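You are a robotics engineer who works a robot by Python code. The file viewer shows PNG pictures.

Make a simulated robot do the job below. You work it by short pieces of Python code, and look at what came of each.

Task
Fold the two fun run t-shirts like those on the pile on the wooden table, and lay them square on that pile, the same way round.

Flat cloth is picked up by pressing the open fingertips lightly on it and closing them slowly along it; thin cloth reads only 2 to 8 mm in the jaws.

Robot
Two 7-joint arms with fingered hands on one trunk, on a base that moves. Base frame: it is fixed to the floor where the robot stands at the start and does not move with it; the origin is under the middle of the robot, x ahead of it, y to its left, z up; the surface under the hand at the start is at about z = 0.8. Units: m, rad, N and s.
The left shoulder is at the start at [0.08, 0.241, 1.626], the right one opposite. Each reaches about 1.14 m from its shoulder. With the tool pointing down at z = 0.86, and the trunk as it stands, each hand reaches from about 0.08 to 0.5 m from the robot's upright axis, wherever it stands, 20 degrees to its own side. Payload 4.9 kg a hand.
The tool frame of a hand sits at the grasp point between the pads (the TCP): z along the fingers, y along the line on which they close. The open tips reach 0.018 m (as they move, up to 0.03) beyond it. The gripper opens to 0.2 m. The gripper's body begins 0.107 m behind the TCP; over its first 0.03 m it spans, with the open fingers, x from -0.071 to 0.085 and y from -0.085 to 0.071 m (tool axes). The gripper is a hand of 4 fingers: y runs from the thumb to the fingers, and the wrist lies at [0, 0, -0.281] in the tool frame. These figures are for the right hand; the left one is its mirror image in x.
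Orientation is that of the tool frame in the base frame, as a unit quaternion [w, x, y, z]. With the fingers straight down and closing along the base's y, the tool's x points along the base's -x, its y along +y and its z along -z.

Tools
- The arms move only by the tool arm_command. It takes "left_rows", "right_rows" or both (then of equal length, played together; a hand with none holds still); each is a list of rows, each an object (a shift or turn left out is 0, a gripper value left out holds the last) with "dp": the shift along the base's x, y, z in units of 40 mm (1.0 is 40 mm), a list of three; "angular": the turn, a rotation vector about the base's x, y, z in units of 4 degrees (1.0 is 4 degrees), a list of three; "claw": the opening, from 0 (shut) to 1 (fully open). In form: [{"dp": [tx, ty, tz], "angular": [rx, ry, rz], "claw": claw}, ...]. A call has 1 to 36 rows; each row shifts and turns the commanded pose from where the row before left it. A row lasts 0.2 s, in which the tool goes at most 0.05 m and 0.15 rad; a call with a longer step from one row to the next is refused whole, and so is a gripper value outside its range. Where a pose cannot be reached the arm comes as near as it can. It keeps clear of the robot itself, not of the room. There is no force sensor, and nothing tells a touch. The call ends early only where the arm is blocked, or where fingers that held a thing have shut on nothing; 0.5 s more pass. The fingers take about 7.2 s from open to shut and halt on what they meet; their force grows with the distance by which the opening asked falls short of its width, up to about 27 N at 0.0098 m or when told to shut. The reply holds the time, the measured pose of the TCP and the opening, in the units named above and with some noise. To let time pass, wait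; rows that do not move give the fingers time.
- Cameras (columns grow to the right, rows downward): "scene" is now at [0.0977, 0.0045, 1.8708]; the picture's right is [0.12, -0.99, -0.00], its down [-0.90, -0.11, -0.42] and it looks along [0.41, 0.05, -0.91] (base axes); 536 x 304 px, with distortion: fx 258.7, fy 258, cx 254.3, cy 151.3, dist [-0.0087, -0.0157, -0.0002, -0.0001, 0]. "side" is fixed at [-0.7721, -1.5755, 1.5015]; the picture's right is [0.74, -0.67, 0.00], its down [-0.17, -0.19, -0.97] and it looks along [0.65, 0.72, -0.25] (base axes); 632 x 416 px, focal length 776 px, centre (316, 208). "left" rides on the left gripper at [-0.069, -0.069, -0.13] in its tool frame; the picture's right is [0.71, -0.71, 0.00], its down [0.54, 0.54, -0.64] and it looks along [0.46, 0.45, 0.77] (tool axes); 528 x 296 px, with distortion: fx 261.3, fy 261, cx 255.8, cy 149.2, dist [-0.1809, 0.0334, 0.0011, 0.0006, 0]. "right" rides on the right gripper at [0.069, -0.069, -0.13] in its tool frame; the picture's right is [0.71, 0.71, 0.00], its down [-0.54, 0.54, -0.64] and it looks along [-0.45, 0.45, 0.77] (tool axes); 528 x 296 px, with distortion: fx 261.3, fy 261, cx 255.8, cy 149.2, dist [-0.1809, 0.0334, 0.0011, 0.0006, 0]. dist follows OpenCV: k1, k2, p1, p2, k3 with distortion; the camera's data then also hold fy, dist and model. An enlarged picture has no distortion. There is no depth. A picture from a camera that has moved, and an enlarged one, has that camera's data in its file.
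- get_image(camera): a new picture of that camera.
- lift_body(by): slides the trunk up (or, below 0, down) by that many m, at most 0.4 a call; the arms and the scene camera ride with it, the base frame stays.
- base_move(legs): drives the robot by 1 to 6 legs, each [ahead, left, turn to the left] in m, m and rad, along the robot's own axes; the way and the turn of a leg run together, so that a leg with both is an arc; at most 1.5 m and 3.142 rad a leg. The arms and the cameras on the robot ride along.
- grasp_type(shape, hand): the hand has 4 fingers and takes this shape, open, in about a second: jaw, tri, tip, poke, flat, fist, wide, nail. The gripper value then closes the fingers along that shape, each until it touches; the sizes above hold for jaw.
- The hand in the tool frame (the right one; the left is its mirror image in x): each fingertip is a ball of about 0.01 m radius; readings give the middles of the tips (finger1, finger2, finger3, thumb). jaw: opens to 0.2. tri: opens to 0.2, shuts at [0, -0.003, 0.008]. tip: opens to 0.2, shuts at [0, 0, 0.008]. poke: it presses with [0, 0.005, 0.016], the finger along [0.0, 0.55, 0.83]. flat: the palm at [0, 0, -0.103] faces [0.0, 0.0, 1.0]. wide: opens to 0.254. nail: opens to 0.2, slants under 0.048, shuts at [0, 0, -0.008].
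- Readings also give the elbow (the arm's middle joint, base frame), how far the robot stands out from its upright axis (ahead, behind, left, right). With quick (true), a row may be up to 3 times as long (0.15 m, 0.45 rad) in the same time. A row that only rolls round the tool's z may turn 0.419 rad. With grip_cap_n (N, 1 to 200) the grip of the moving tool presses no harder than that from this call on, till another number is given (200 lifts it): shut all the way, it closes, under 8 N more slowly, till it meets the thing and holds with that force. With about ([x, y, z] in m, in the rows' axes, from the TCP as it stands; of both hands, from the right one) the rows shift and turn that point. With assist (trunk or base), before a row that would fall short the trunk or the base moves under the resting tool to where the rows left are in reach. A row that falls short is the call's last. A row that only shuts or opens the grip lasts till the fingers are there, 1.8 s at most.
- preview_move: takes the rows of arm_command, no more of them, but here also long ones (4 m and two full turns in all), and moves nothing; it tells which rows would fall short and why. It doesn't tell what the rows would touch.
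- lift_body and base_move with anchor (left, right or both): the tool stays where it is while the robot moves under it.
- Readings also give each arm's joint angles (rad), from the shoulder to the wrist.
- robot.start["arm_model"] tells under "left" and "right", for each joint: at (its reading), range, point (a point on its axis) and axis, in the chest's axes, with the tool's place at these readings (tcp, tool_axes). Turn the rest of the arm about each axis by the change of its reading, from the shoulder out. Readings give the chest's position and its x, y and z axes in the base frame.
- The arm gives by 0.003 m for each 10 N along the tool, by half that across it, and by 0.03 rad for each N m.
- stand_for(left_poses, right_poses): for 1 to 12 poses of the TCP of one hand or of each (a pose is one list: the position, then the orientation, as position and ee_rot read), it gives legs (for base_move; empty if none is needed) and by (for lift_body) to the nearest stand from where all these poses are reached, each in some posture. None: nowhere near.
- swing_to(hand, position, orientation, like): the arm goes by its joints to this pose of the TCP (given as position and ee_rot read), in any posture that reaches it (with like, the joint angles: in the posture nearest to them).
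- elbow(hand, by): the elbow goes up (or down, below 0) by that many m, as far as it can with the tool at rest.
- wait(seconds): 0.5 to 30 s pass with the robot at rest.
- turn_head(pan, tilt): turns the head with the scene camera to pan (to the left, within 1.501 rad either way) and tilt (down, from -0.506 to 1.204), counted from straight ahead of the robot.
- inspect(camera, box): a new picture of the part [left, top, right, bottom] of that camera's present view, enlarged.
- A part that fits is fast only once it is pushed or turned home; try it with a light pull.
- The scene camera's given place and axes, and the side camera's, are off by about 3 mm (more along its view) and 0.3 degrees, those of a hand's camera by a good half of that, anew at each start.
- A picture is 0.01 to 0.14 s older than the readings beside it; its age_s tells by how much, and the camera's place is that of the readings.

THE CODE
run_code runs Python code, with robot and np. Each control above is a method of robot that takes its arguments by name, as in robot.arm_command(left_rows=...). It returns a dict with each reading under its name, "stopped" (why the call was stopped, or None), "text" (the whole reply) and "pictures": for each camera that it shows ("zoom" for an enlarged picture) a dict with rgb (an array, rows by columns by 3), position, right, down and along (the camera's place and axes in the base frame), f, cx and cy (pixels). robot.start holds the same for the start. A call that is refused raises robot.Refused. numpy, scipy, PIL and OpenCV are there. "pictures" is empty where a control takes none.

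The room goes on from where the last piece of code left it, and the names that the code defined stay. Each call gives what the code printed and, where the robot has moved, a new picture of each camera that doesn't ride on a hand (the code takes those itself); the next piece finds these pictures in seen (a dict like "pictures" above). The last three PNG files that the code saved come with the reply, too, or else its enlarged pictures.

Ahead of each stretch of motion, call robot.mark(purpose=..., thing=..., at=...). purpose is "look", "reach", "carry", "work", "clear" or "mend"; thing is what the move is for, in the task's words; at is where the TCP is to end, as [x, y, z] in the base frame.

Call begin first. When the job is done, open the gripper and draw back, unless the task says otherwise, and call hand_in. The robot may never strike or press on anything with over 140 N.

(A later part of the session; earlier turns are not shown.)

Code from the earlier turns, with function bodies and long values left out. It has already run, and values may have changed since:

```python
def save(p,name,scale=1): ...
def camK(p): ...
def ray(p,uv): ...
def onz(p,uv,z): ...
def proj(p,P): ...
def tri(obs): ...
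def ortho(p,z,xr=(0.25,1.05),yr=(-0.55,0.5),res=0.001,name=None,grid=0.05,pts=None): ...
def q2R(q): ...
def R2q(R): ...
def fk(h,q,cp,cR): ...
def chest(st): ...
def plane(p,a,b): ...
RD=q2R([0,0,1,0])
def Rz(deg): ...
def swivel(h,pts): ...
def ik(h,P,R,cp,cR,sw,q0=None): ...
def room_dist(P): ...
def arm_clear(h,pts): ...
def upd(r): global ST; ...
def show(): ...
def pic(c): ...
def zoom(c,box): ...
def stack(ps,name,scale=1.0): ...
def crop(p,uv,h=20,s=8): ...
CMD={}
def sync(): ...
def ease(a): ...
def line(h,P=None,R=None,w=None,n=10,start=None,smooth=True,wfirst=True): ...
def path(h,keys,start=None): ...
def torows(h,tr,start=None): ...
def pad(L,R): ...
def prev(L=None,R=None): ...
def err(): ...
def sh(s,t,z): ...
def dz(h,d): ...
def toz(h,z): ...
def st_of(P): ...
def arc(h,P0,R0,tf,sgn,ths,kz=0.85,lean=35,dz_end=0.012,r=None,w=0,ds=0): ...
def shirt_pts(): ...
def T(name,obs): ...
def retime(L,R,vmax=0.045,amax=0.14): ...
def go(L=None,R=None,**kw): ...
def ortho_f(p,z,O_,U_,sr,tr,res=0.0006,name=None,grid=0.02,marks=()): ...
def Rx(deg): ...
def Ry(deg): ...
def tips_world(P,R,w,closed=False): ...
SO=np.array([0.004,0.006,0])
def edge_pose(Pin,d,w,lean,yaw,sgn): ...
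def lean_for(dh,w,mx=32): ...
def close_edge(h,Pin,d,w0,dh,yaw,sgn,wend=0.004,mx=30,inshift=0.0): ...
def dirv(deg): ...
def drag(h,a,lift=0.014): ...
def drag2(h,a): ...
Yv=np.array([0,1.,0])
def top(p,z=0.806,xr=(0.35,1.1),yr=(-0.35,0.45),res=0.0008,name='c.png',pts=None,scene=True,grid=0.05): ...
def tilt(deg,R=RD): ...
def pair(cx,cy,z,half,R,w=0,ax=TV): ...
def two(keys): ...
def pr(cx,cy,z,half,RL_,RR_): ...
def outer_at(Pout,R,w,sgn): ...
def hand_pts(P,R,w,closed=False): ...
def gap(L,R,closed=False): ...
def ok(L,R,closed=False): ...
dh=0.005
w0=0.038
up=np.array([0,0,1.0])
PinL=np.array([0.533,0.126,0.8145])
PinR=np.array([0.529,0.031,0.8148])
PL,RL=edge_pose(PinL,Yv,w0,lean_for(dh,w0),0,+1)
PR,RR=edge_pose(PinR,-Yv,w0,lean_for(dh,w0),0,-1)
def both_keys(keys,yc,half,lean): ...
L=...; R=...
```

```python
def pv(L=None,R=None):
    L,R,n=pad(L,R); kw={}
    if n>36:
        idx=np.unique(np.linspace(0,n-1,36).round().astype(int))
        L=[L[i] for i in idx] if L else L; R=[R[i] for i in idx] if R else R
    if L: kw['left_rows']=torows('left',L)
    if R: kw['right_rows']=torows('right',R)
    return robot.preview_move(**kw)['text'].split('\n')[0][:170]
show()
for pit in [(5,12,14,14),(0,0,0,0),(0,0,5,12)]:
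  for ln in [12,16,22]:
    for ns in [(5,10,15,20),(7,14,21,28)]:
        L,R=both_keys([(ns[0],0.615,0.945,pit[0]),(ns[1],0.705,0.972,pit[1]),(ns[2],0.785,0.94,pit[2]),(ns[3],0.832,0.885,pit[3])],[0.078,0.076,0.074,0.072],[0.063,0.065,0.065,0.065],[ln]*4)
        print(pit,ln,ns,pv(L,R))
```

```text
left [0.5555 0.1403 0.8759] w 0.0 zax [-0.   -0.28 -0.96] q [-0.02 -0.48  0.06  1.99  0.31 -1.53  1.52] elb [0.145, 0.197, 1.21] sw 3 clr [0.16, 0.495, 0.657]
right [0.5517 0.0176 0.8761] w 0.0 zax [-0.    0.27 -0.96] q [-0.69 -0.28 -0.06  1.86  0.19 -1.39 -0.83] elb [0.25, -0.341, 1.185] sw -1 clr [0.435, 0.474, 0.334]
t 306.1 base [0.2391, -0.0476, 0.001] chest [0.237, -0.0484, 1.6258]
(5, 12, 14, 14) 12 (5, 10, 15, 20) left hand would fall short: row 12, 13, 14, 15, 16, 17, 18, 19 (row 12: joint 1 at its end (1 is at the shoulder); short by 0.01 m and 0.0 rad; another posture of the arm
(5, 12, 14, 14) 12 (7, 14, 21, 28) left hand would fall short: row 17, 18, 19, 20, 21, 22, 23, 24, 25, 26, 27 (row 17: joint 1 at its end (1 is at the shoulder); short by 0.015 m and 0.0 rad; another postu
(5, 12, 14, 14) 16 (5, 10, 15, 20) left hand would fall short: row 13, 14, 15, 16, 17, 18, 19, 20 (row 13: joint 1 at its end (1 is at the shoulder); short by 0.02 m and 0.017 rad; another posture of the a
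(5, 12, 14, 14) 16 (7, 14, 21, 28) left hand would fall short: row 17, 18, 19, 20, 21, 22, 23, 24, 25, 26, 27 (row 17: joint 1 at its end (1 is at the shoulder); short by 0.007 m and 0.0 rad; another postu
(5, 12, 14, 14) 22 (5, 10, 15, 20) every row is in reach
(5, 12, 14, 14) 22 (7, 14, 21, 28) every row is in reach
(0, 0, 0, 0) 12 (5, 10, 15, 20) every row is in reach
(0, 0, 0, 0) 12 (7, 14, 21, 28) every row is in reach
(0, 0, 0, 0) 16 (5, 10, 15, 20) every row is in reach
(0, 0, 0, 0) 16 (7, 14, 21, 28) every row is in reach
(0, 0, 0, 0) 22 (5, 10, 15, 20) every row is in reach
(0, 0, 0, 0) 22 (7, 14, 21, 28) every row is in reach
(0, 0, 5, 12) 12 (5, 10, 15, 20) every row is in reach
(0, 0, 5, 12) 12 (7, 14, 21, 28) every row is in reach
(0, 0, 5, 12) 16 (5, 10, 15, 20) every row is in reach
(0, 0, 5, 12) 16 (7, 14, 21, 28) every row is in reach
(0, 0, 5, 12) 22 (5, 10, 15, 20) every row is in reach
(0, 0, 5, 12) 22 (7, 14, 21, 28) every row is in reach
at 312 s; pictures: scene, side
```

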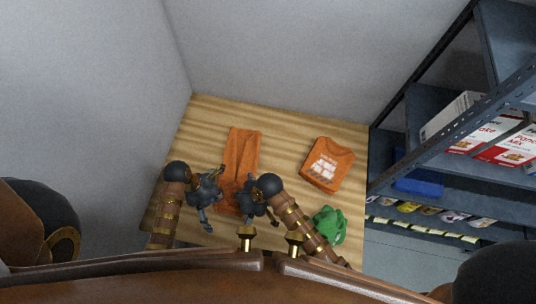

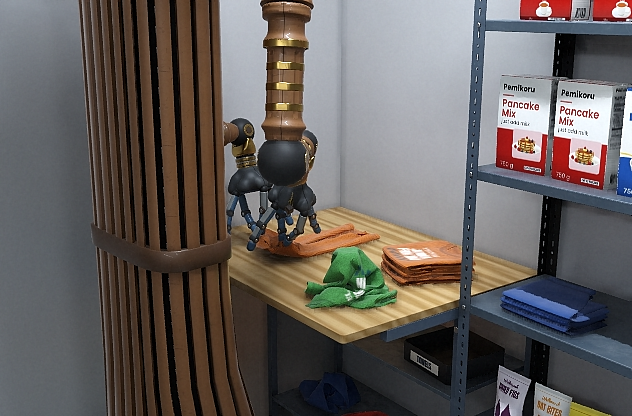

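```python
L,R=both_keys([(6,0.615,0.945,0),(12,0.705,0.972,0),(18,0.785,0.94,5),(23,0.832,0.885,12)],[0.078,0.076,0.074,0.072],[0.063,0.065,0.065,0.065],[19,20,20,20])
if ok(L,R,True):
    go(L,R); show()
    stack([pic('left'),pic('right')],'a.png',1.6)
    save(zoom('side',[255,195,405,280]),'b.png',2)
    top(zoom('scene',[150,85,330,240]),0.815,xr=(0.55,1.0),yr=(-0.1,0.26),res=0.0005,name='c.png',grid=0.02)
```

```text
hand gap 0.043 at 0 walls/shelf [0.163 0.127 0.386]
every row is in reach
left fingertips at the last pose, as now bent (base frame): [[0.946, 0.135, 0.856], [0.831, 0.145, 0.874], [0.721, 0.135, 0.904], [0.833, 0.126, 0.878]]
right fingertips at the last pose, as now bent (base frame): [[0.715, 0.009, 0.905], [0.828, 0.017, 0.878], [0.95, 0.008, 0.857], [0.827, -0.001, 0.873]]
left [0.8341 0.1377 0.8851] w 0.0 zax [-0.2  -0.34 -0.92] q [ 0.01  0.28  0.08  1.25  0.31 -1.75  1.54] elb [0.476, 0.198, 1.207] sw -2 clr [0.114, 0.164, 0.636]
right [0.831  0.0072 0.8861] w 0.0 zax [-0.2   0.34 -0.92] q [-0.44  0.35  0.15  1.15  0.34 -1.58 -1.25] elb [0.492, -0.214, 1.22] sw -4 clr [0.438, 0.139, 0.251]
t 316.5 base [0.2391, -0.0476, 0.001] chest [0.2421, -0.0479, 1.6258]
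at 317 s; pictures: scene, side, a.png, b.png, c.png
```

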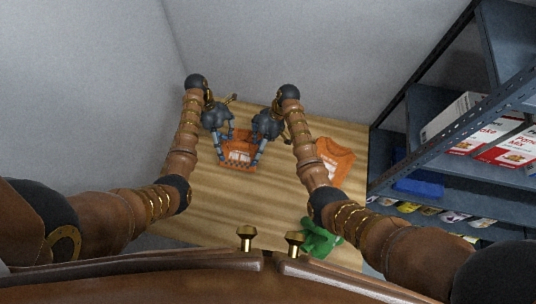

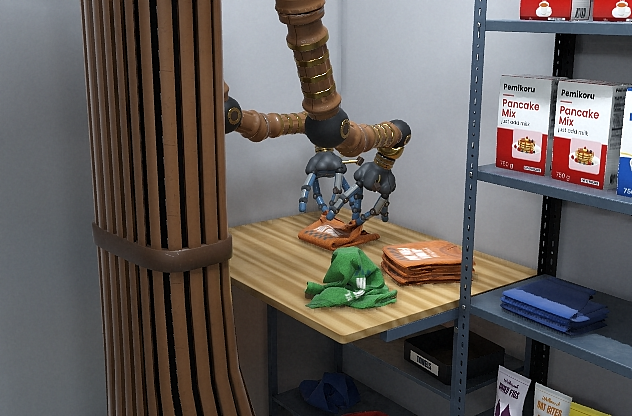

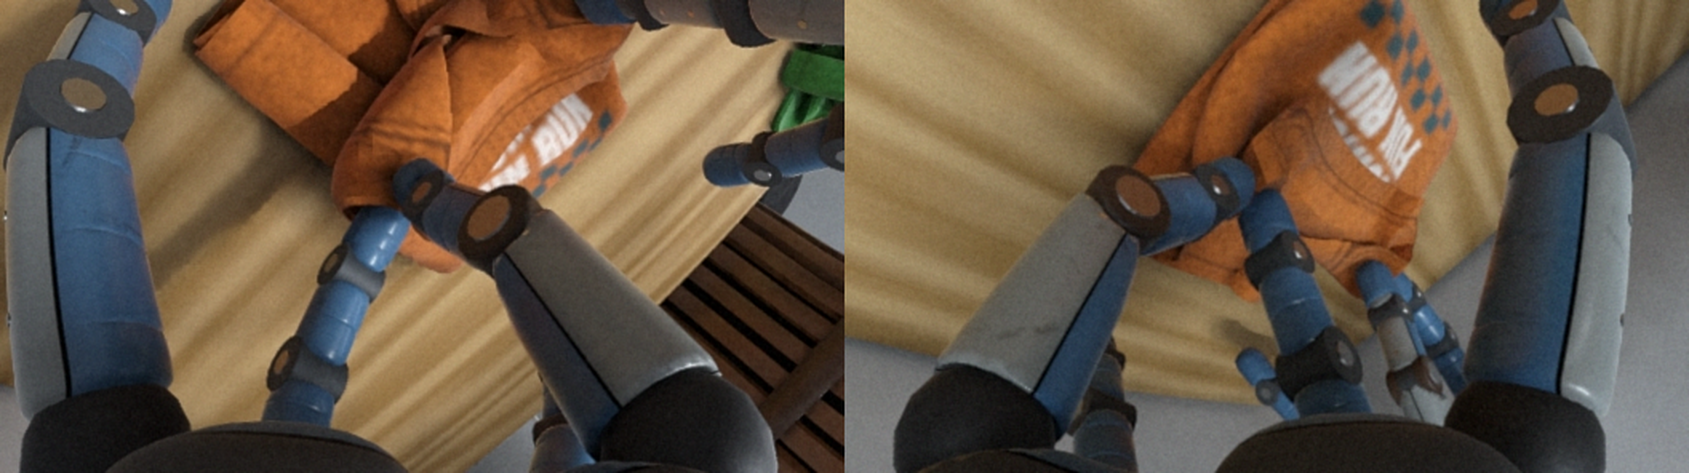

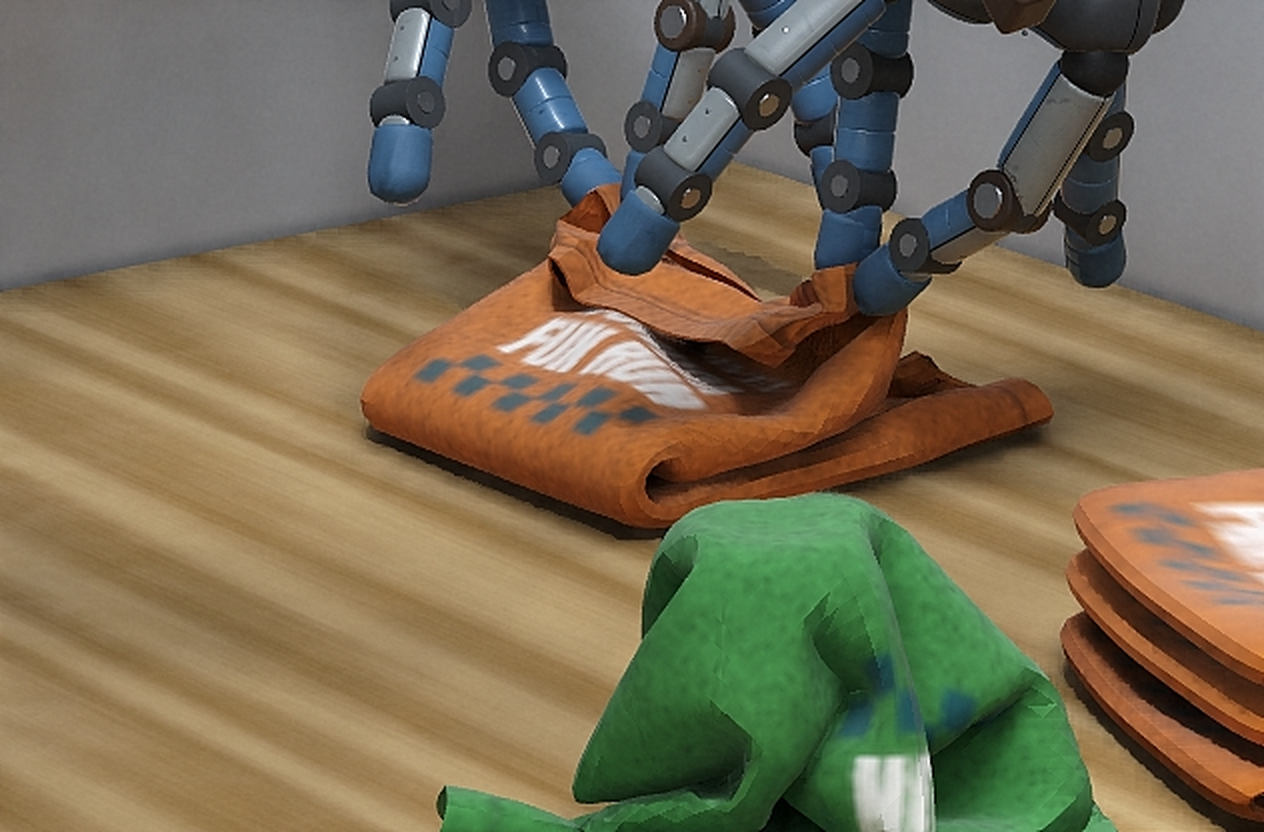

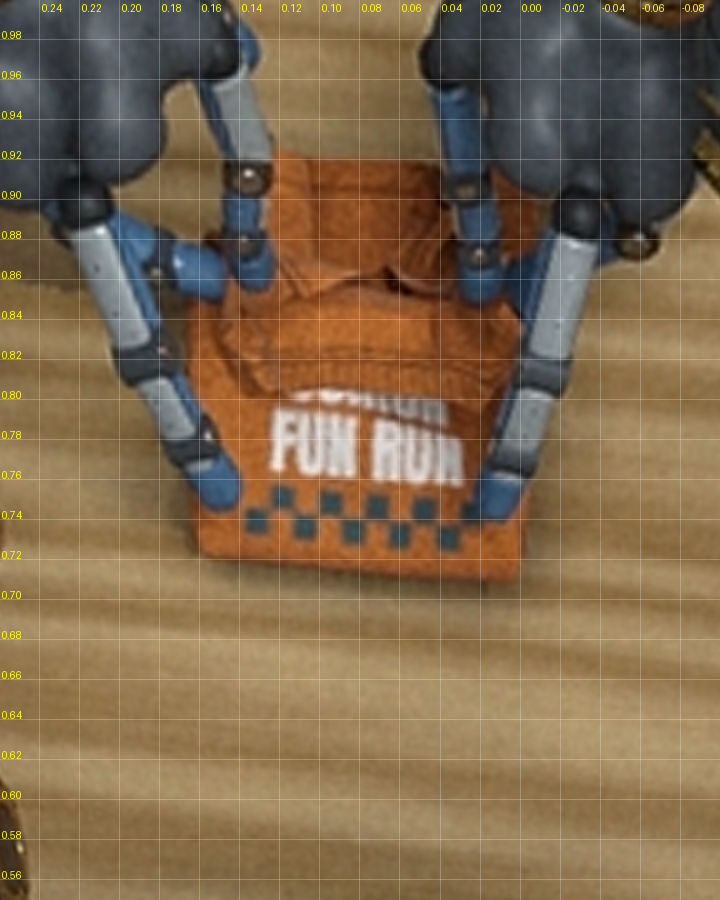

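```python
RLa=Ry(10)*RD*Rx(14); RRa=Ry(10)*RD*Rx(-14)
L=path('left',[(5,[0.846,0.134,0.856],RLa,0),(9,[0.850,0.146,0.853],RLa,0.028),(15,[0.885,0.146,0.853],Ry(4)*RD*Rx(10),0.028),(20,[0.880,0.150,0.915],RD*Rx(10),0.028)])
R=path('right',[(5,[0.846,0.008,0.856],RRa,0),(9,[0.850,-0.004,0.853],RRa,0.028),(15,[0.885,-0.004,0.853],Ry(4)*RD*Rx(-10),0.028),(20,[0.880,-0.008,0.915],RD*Rx(-10),0.028)])
if ok(L,R):
    go(L[:9],R[:9]); 
    stack([pic('left'),pic('right')],'a.png',1.6)
    save(zoom('side',[285,205,395,270]),'b.png',2)
    top(zoom('scene',[190,100,290,190]),0.815,xr=(0.65,1.0),yr=(-0.08,0.24),res=0.0005,name='c.png',grid=0.02)
    Lrest,Rrest=L[9:],R[9:]
```

```text
hand gap 0.027 at 5 walls/shelf [0.162 0.036 0.395]
every row is in reach
left fingertips at the last pose, as now bent (base frame): [[0.996, 0.149, 0.909], [0.879, 0.16, 0.905], [0.765, 0.149, 0.909], [0.88, 0.141, 0.906]]
right fingertips at the last pose, as now bent (base frame): [[0.764, -0.007, 0.91], [0.88, 0.0, 0.906], [1.003, -0.007, 0.912], [0.88, -0.018, 0.904]]
at 319 s; pictures: scene, side, a.png, b.png, c.png
```

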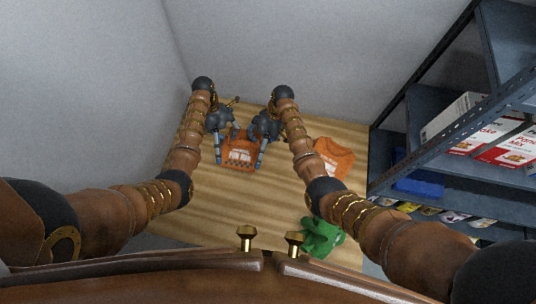

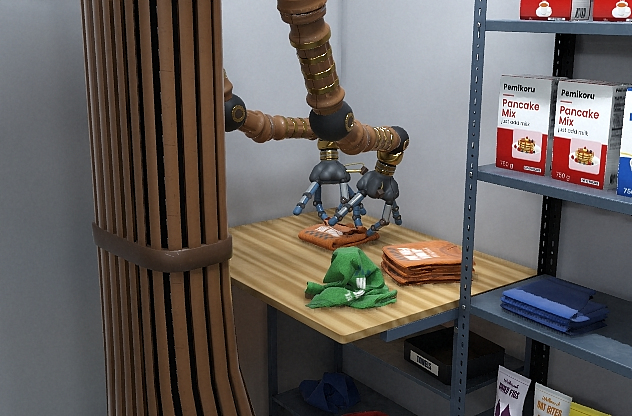

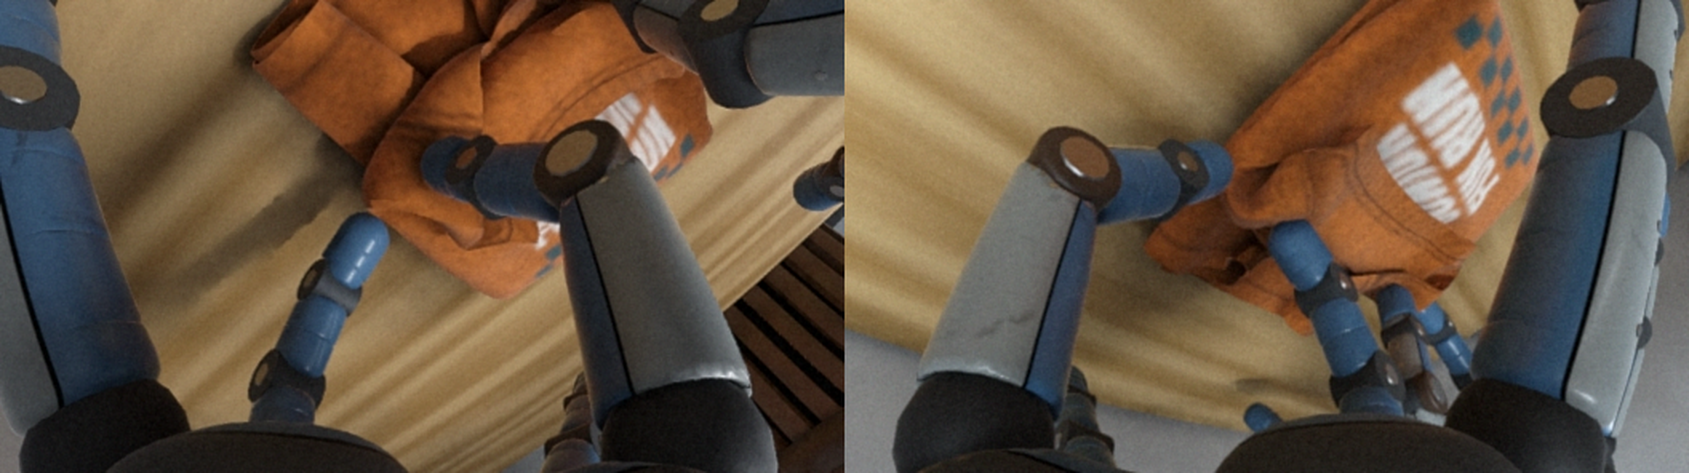

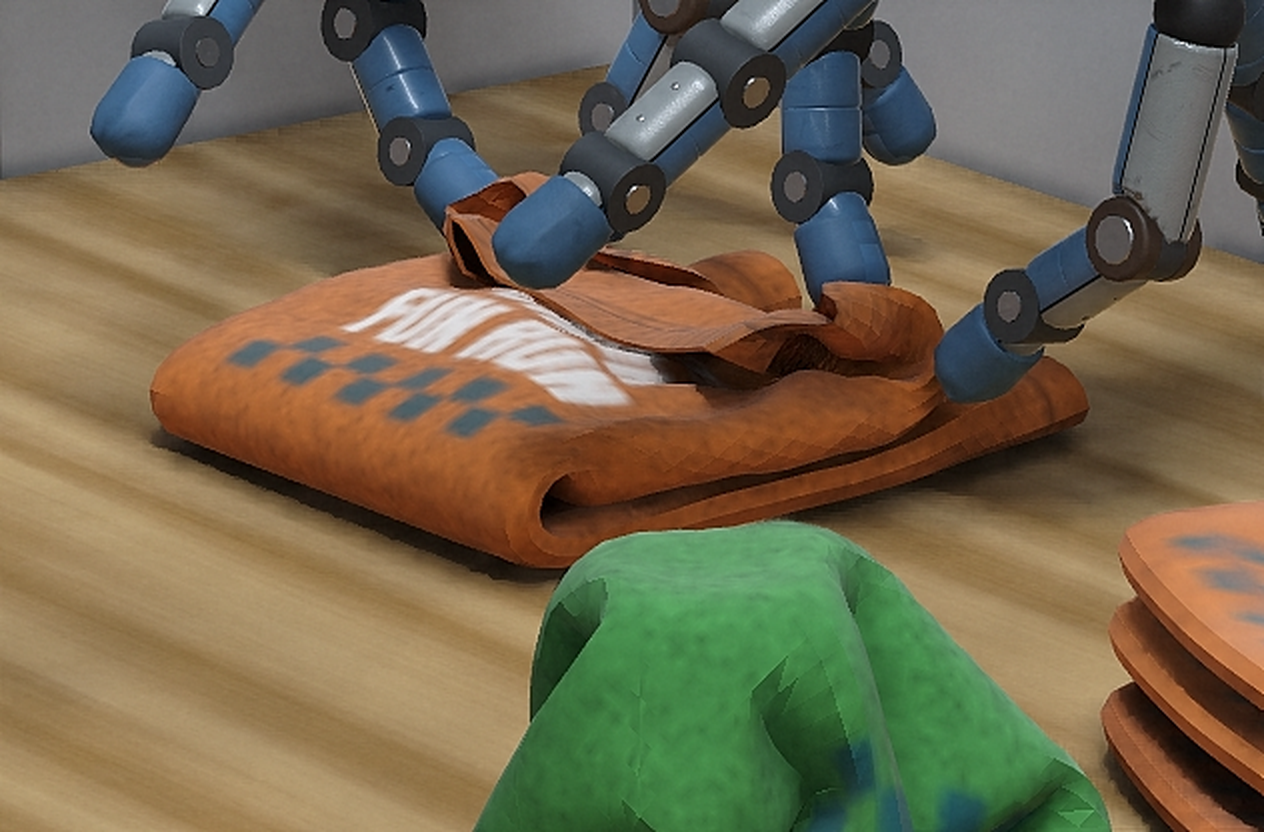

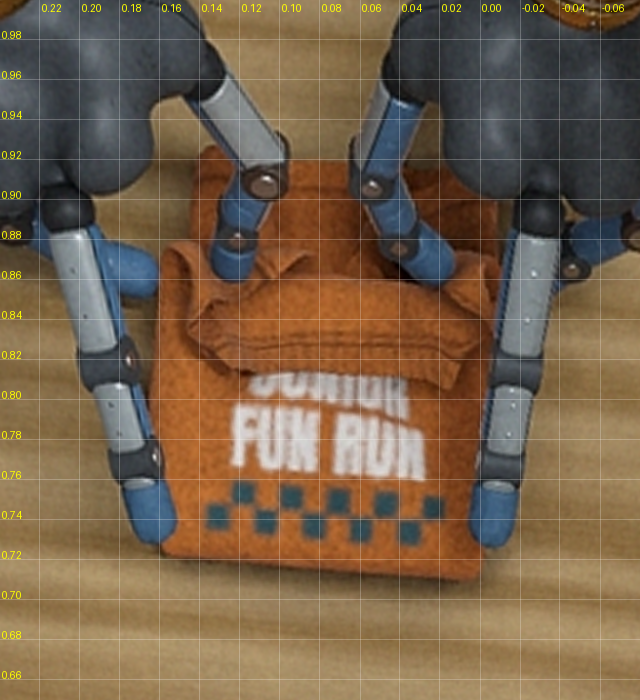

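```python
sd=zoom('side',[285,205,395,270]); sc=zoom('scene',[205,115,275,180]); rr=zoom('right',[200,0,420,200])
save(sd,'b.png',2); save(sc,'c.png',2); save(rr,'a.png',2)
print(sd['rgb'].shape,sc['rgb'].shape,rr['rgb'].shape)
```

```text
(416, 632, 3) (306, 536, 3) (296, 528, 3)
at 319 s; pictures: b.png, c.png, a.png
```

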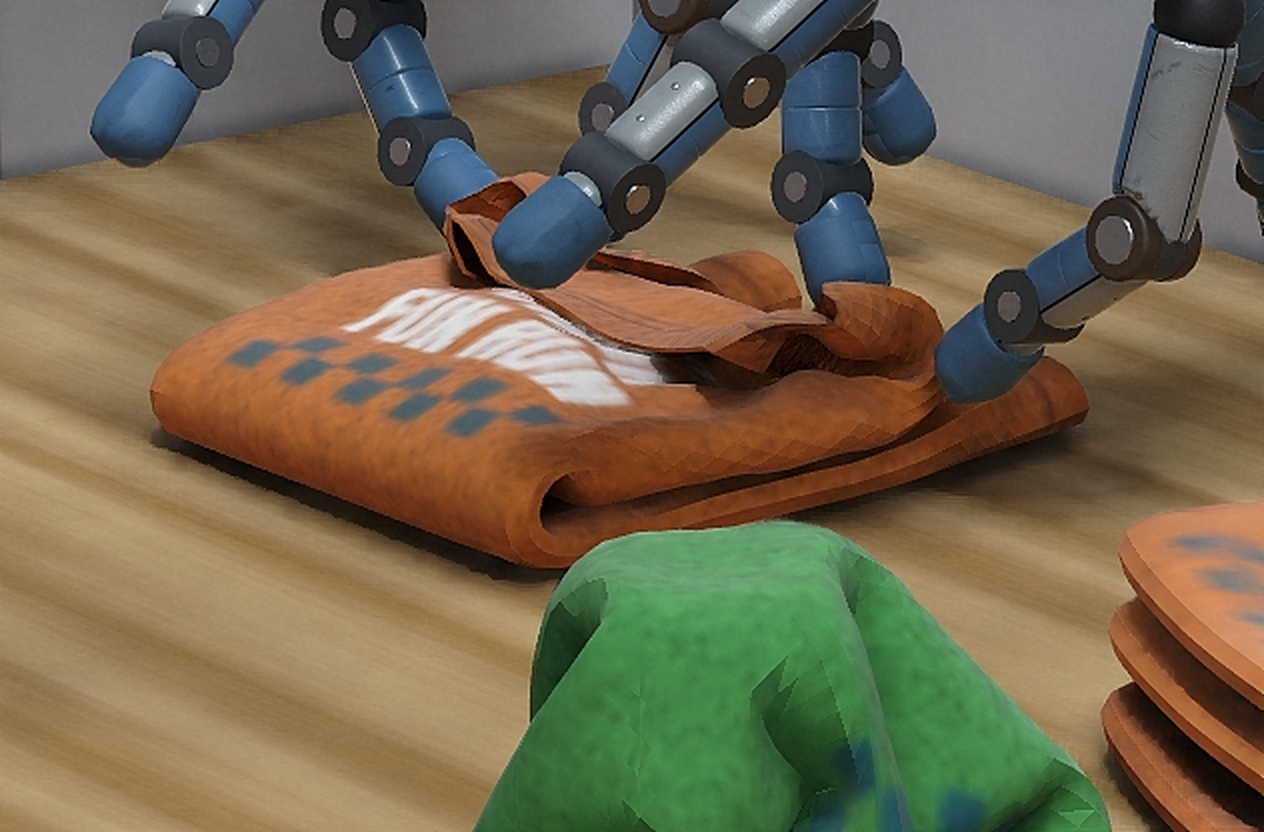

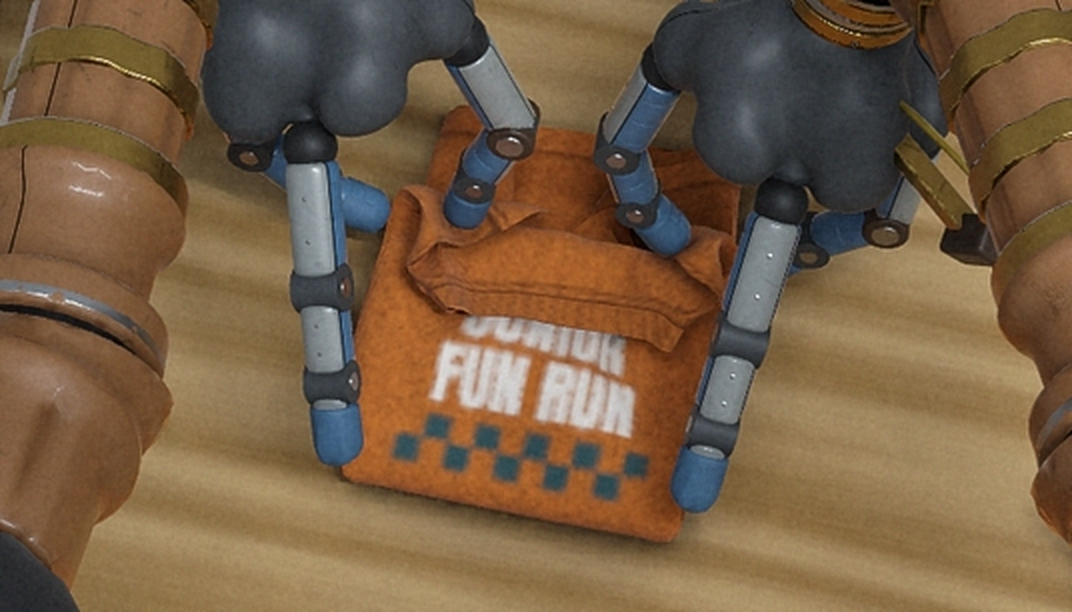

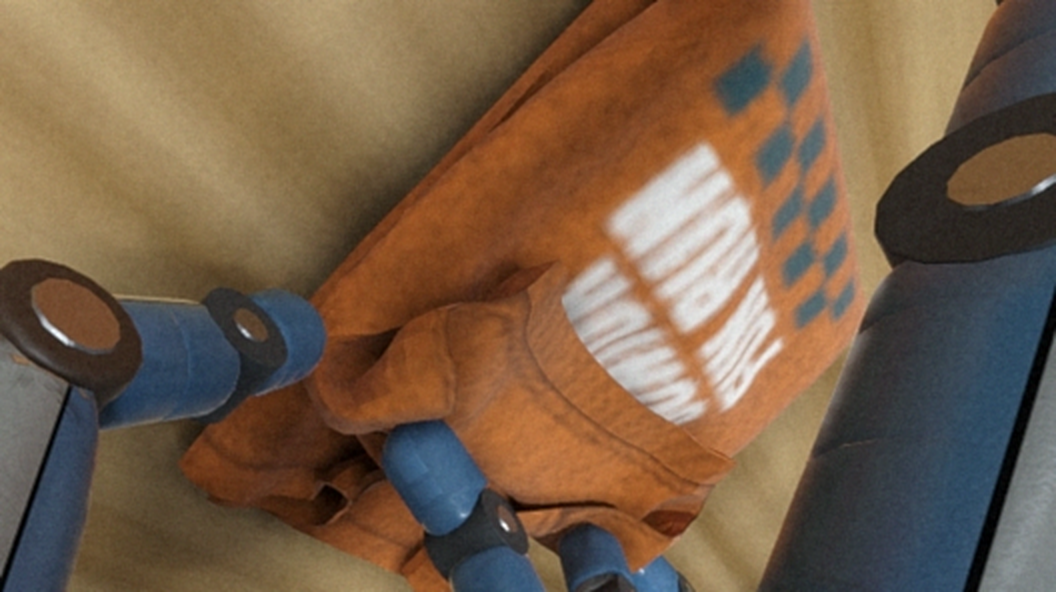

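```python
def scq(p):
    q=dict(p); q['position']=np.array(p['position'])-SO; return q
h2=lambda u,v:(u/2,v/2)
sq=scq(sc)
for nm,a,b,c in [('collarR',(760,375),(671,351),(560,262)),('Nbr',(632,404),(632,438),(706,143)),('Fbl',(343,329),(432,392),(782,342)),('collarL',(480,290),(437,312),(735,462)),('chkR',(537,415),(636,465),(743,83)),('Ntr',None,(635,388),(608,228))]:
    obs=[(sq,h2(*b)),(rr,h2(*c))]+([(sd,h2(*a))] if a else [])
    P,e=tri(obs); P2,e2=tri(obs[:2]); print(nm,P.round(4),np.round(e,4),P2.round(4),np.round(e2,4))
```

```text
collarR [0.7954 0.0108 0.8448] [0.0032 0.0038 0.0055] [0.7932 0.0129 0.8466] [0.0018 0.0018]
Nbr [0.7547 0.0209 0.8414] [0.0072 0.003  0.0084] [0.7513 0.0261 0.8381] [0.0021 0.0021]
Fbl [0.7597 0.121  0.8373] [0.0018 0.0021 0.0033] [0.7609 0.1197 0.8362] [0.0005 0.0005]
collarL [0.7981 0.1209 0.8495] [0.0023 0.008  0.0086] [0.7953 0.1217 0.8567] [0.0023 0.0023]
chkR [0.7376 0.0229 0.8392] [0.0023 0.0028 0.003 ] [0.7385 0.0224 0.8365] [0.0018 0.0018]
Ntr [0.7784 0.0281 0.8334] [0.002 0.002] [0.7784 0.0281 0.8334] [0.002 0.002]
at 319 s; pictures: none, as the robot has not moved
```

```python
robot.mark(purpose='work',thing='orange t-shirt, smooth collar flat',at=[0.905,0.129,0.852])
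RLb=RD*Rx(14); RRb=RD*Rx(-14)
L=path('left',[(4,[0.838,0.138,0.892],Ry(4)*RLb,0.02),(8,[0.782,0.130,0.885],RLb,0.02),(12,[0.772,0.130,0.854],RLb,0.02),(24,[0.903,0.130,0.852],RLb,0.02)])
R=path('right',[(4,[0.838,0.002,0.892],Ry(4)*RRb,0.02),(8,[0.782,0.010,0.885],RRb,0.02),(12,[0.770,0.010,0.852],RRb,0.02),(24,[0.903,0.010,0.850],RRb,0.02)])
if ok(L,R):
    go(L,R); 
    stack([pic('left'),pic('right')],'a.png',1.6)
    save(zoom('side',[285,205,395,270]),'b.png',2)
    top(zoom('scene',[190,100,290,190]),0.825,xr=(0.65,1.0),yr=(-0.08,0.24),res=0.0005,name='c.png',grid=0.02)
```

```text
hand gap 0.023 at 7 walls/shelf [0.163 0.019 0.395]
every row is in reach
left fingertips at the last pose, as now bent (base frame): [[1.049, 0.134, 0.865], [0.903, 0.151, 0.839], [0.757, 0.134, 0.865], [0.903, 0.105, 0.85]]
right fingertips at the last pose, as now bent (base frame): [[0.757, 0.007, 0.864], [0.903, 0.035, 0.849], [1.049, 0.007, 0.863], [0.903, -0.011, 0.837]]
at 325 s; pictures: scene, side, a.png, b.png, c.png
```

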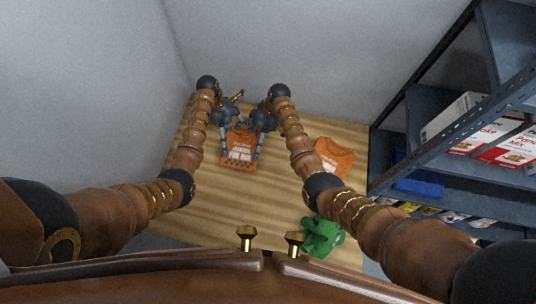

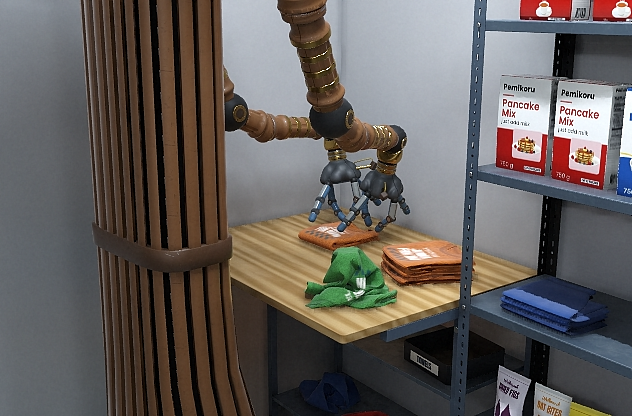

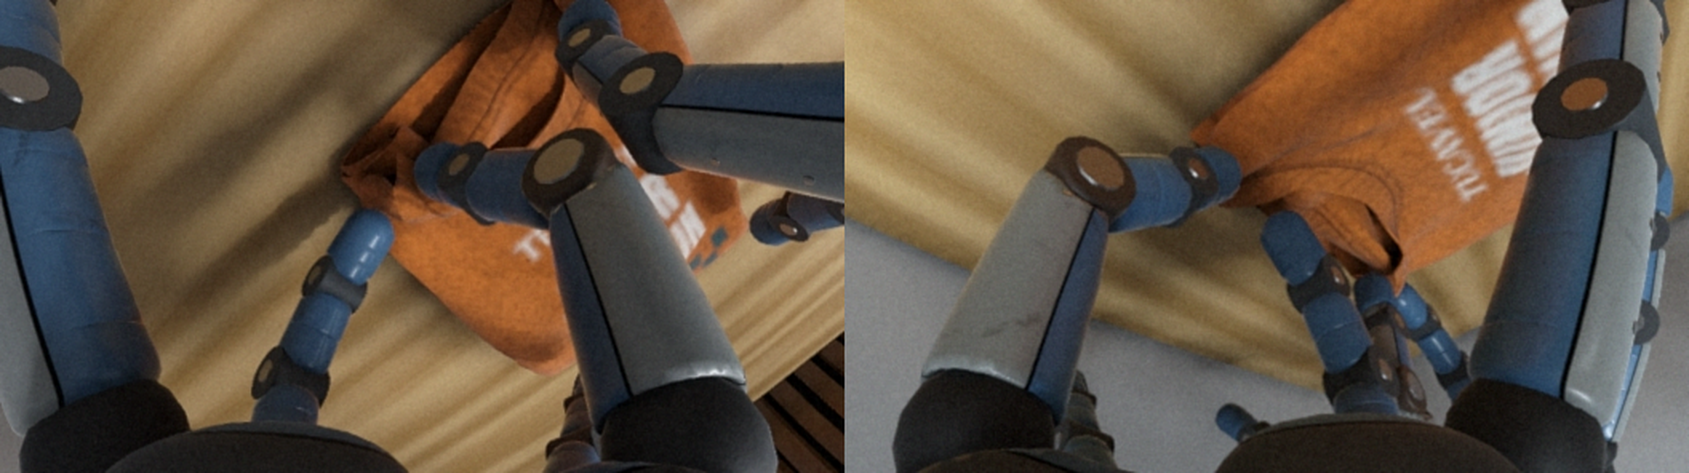

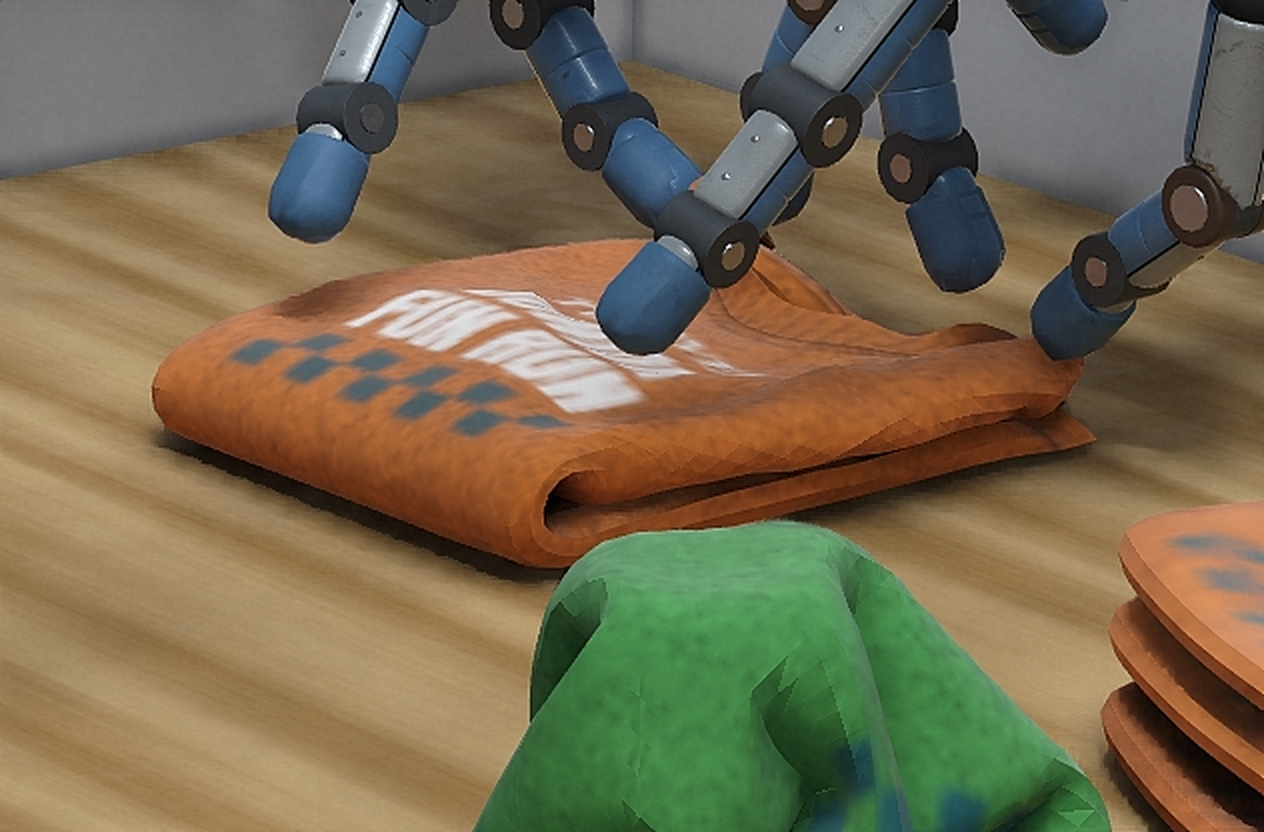

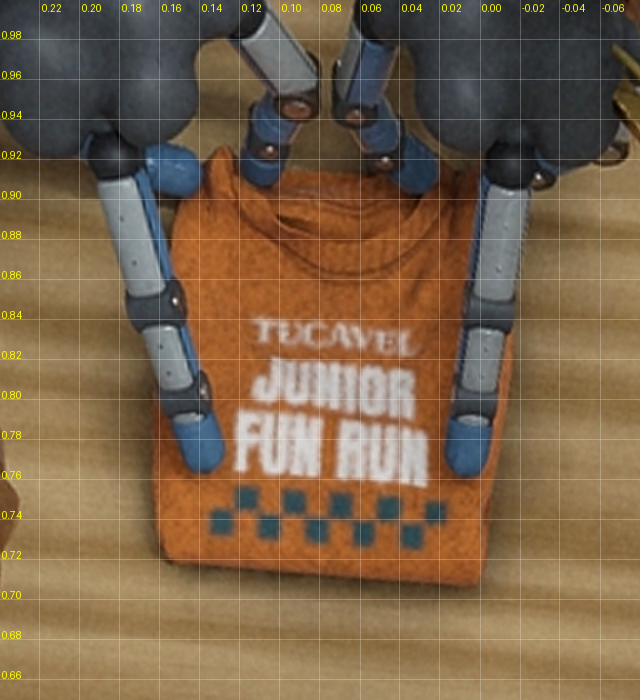

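```python
robot.mark(purpose='reach',thing='folded orange t-shirt',at=[0.88,0.15,0.83])
L=path('left',[(4,[0.905,0.132,0.882],RLb,0.03),(9,[0.880,0.155,0.895],RD*Rx(11),0.05)])
R=path('right',[(4,[0.905,0.006,0.880],RRb,0.03),(9,[0.875,-0.016,0.895],RD*Rx(-11),0.05)])
if ok(L,R):
    go(L,R); 
    a=zoom('left',[60,0,460,240]); b=zoom('right',[68,0,468,240]); stack([a,b],'a.png',1.6)
    save(zoom('side',[285,205,395,270]),'b.png',2)
    top(zoom('scene',[190,100,360,210]),0.825,xr=(0.62,1.0),yr=(-0.48,0.24),res=0.0005,name='c.png',grid=0.02)
```

```text
hand gap 0.013 at 4 walls/shelf [0.157 0.017 0.388]
every row is in reach
left fingertips at the last pose, as now bent (base frame): [[1.026, 0.158, 0.908], [0.88, 0.174, 0.884], [0.734, 0.158, 0.908], [0.88, 0.134, 0.891]]
right fingertips at the last pose, as now bent (base frame): [[0.73, -0.018, 0.908], [0.875, 0.004, 0.892], [1.021, -0.019, 0.909], [0.875, -0.034, 0.884]]
at 327 s; pictures: scene, side, a.png, b.png, c.png
```

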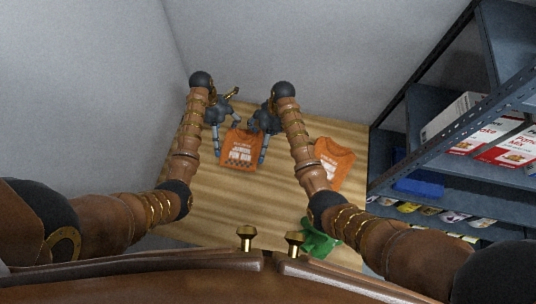

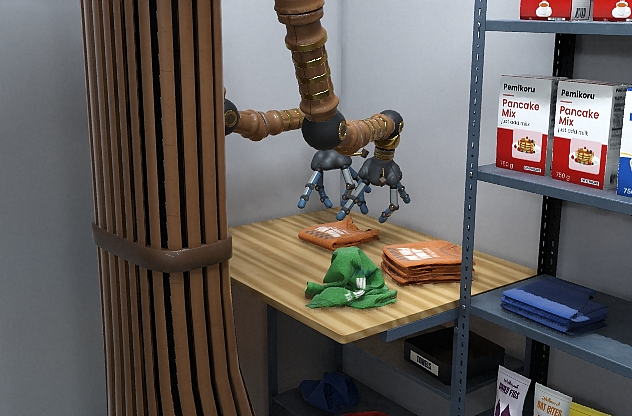

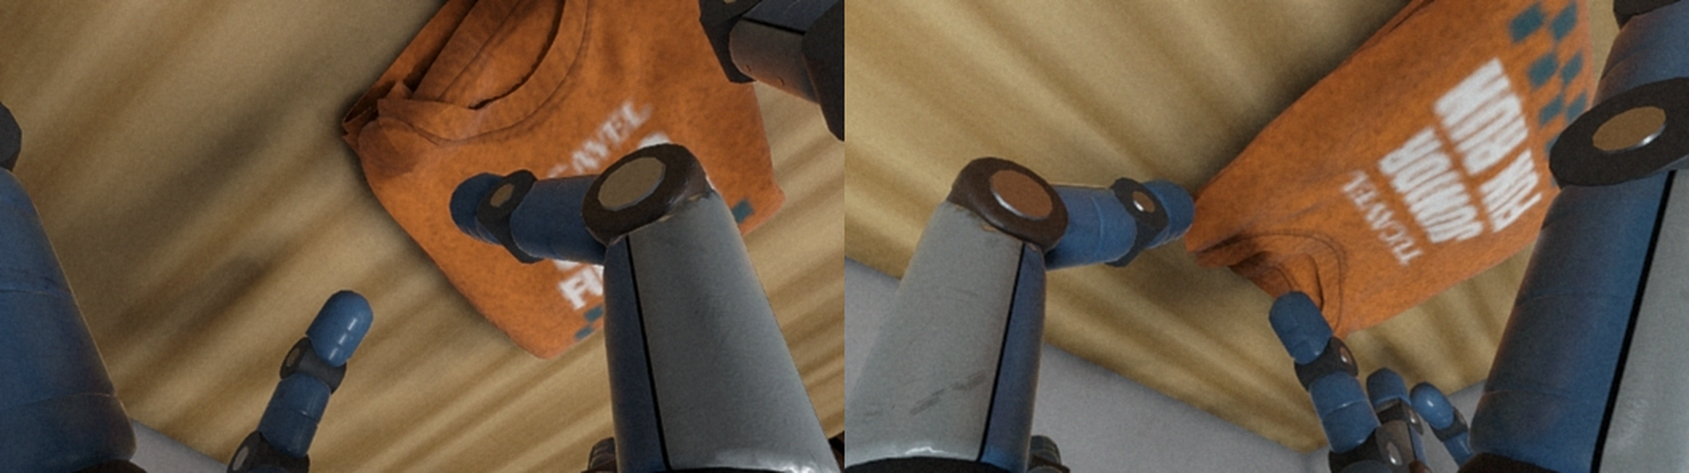

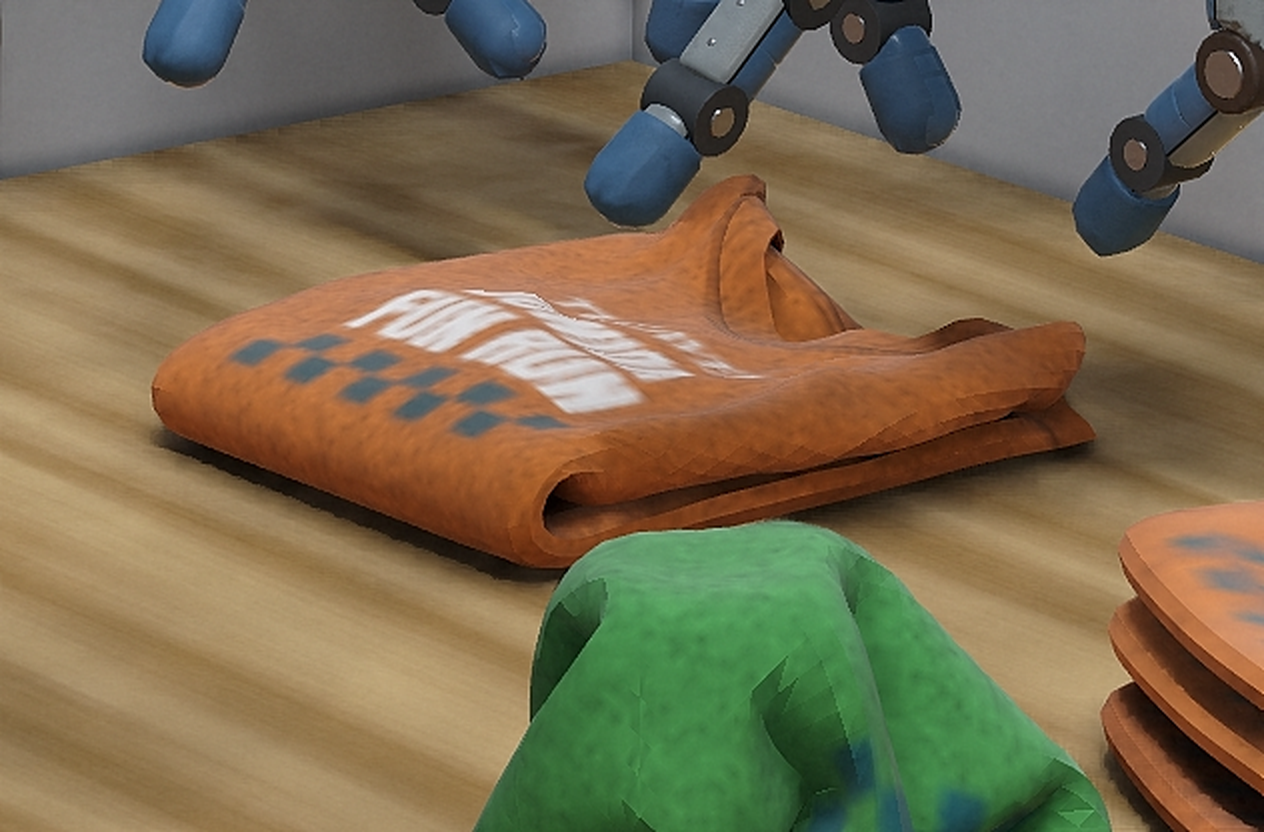

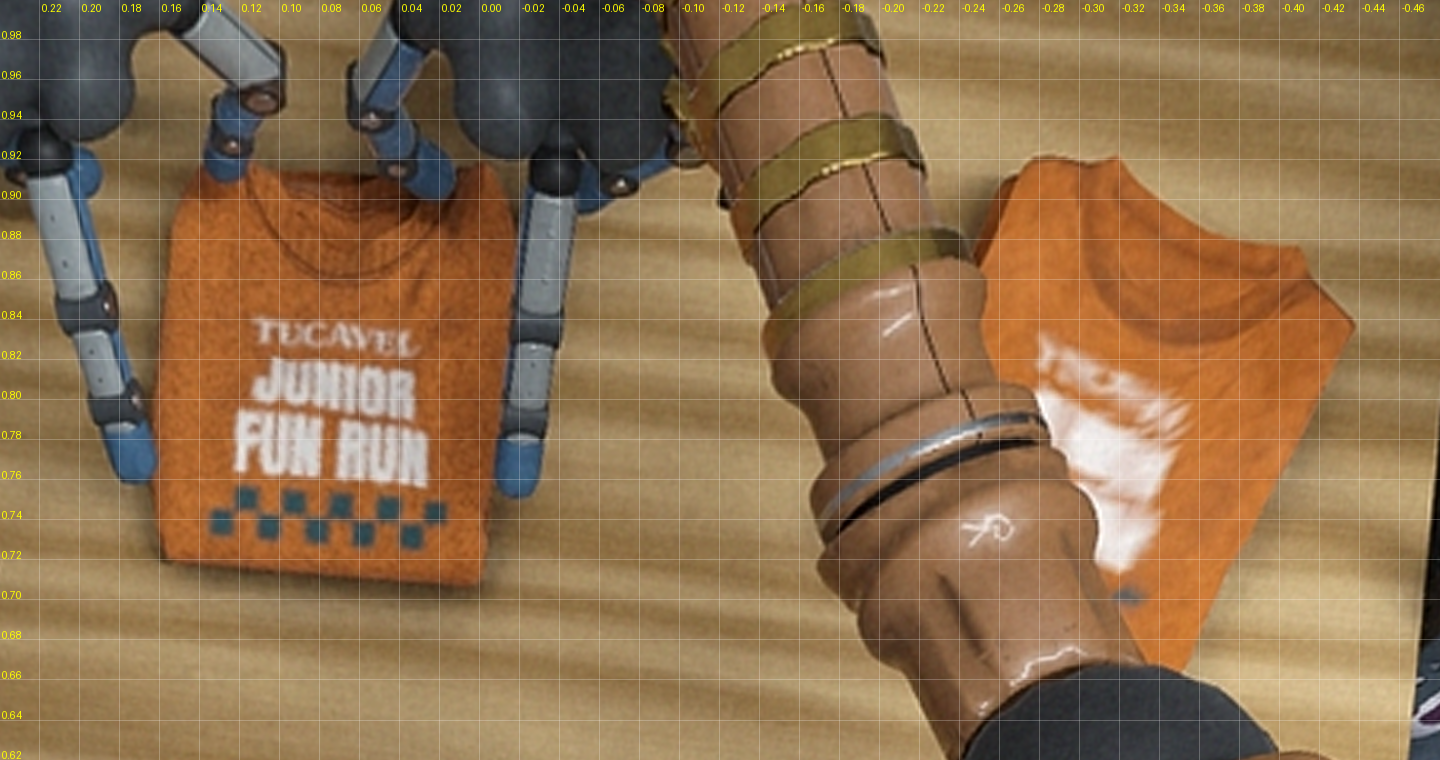

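```python
r=upd(robot.lift_body(by=-0.04)); sync(); show()
yw=-4.5; dL=Rz(yw).apply(Yv); w0=0.050; dhL=0.0165; dhR=0.0140
PinL=np.array([0.882,0.109,0.8095+dhL]); PinR=np.array([0.870,0.027,0.8095+dhR])
PL,RL=edge_pose(PinL,dL,w0,lean_for(dhL,w0),yw,+1); PR,RR=edge_pose(PinR,-dL,w0,lean_for(dhR,w0),yw,-1)
L=path('left',[(3,PL+up*0.022,RL,w0),(7,PL,RL,w0)]); R=path('right',[(3,PR+up*0.022,RR,w0),(7,PR,RR,w0)])
cl=close_edge('left',PinL,dL,w0,dhL,yw,1); cr=close_edge('right',PinR,-dL,w0,dhR,yw,-1)
print(PL,PR,cl[-1][0],cr[-1][0])
print(ok(L+cl,R+cr))
top(zoom('scene',[190,100,290,190]),0.825,xr=(0.65,1.0),yr=(-0.08,0.24),res=0.0005,name='c.png',grid=0.02,pts=[PinL,PinR])
save(zoom('side',[285,205,395,270]),'b.png',2)
```

```text
left [0.8796 0.1554 0.8556] w 0.0525 zax [ 0.   -0.19 -0.98] q [-0.02  0.24  0.05  1.36  0.18 -1.61  1.54] elb [0.462, 0.192, 1.162] sw -1 clr [0.139, 0.172, 0.625]
right [ 0.8748 -0.0161  0.8562] w 0.049 zax [ 0.    0.19 -0.98] q [-0.46  0.33  0.13  1.24  0.14 -1.5  -1.24] elb [0.483, -0.212, 1.176] sw -3 clr [0.418, 0.153, 0.26]
t 328.1 base [0.2391, -0.0476, 0.001] chest [0.2412, -0.048, 1.586]
[0.88481664 0.14478883 0.82552458] [ 0.86718388 -0.00878221  0.82433837] [0.88312921 0.12334794 0.8269282 ] [0.86887079 0.01265206 0.8244282 ]
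hand gap 0.034 at 2 walls/shelf [0.157 0.047 0.388]
every row is in reach
left fingertips at the last pose, as now bent (base frame): [[1.03, 0.118, 0.838], [0.886, 0.149, 0.802], [0.739, 0.141, 0.838], [0.881, 0.089, 0.837]]
right fingertips at the last pose, as now bent (base frame): [[0.724, 0.018, 0.835], [0.872, 0.047, 0.835], [1.014, -0.005, 0.835], [0.867, -0.013, 0.8]]
True
at 328 s; pictures: scene, side, c.png, b.png
```

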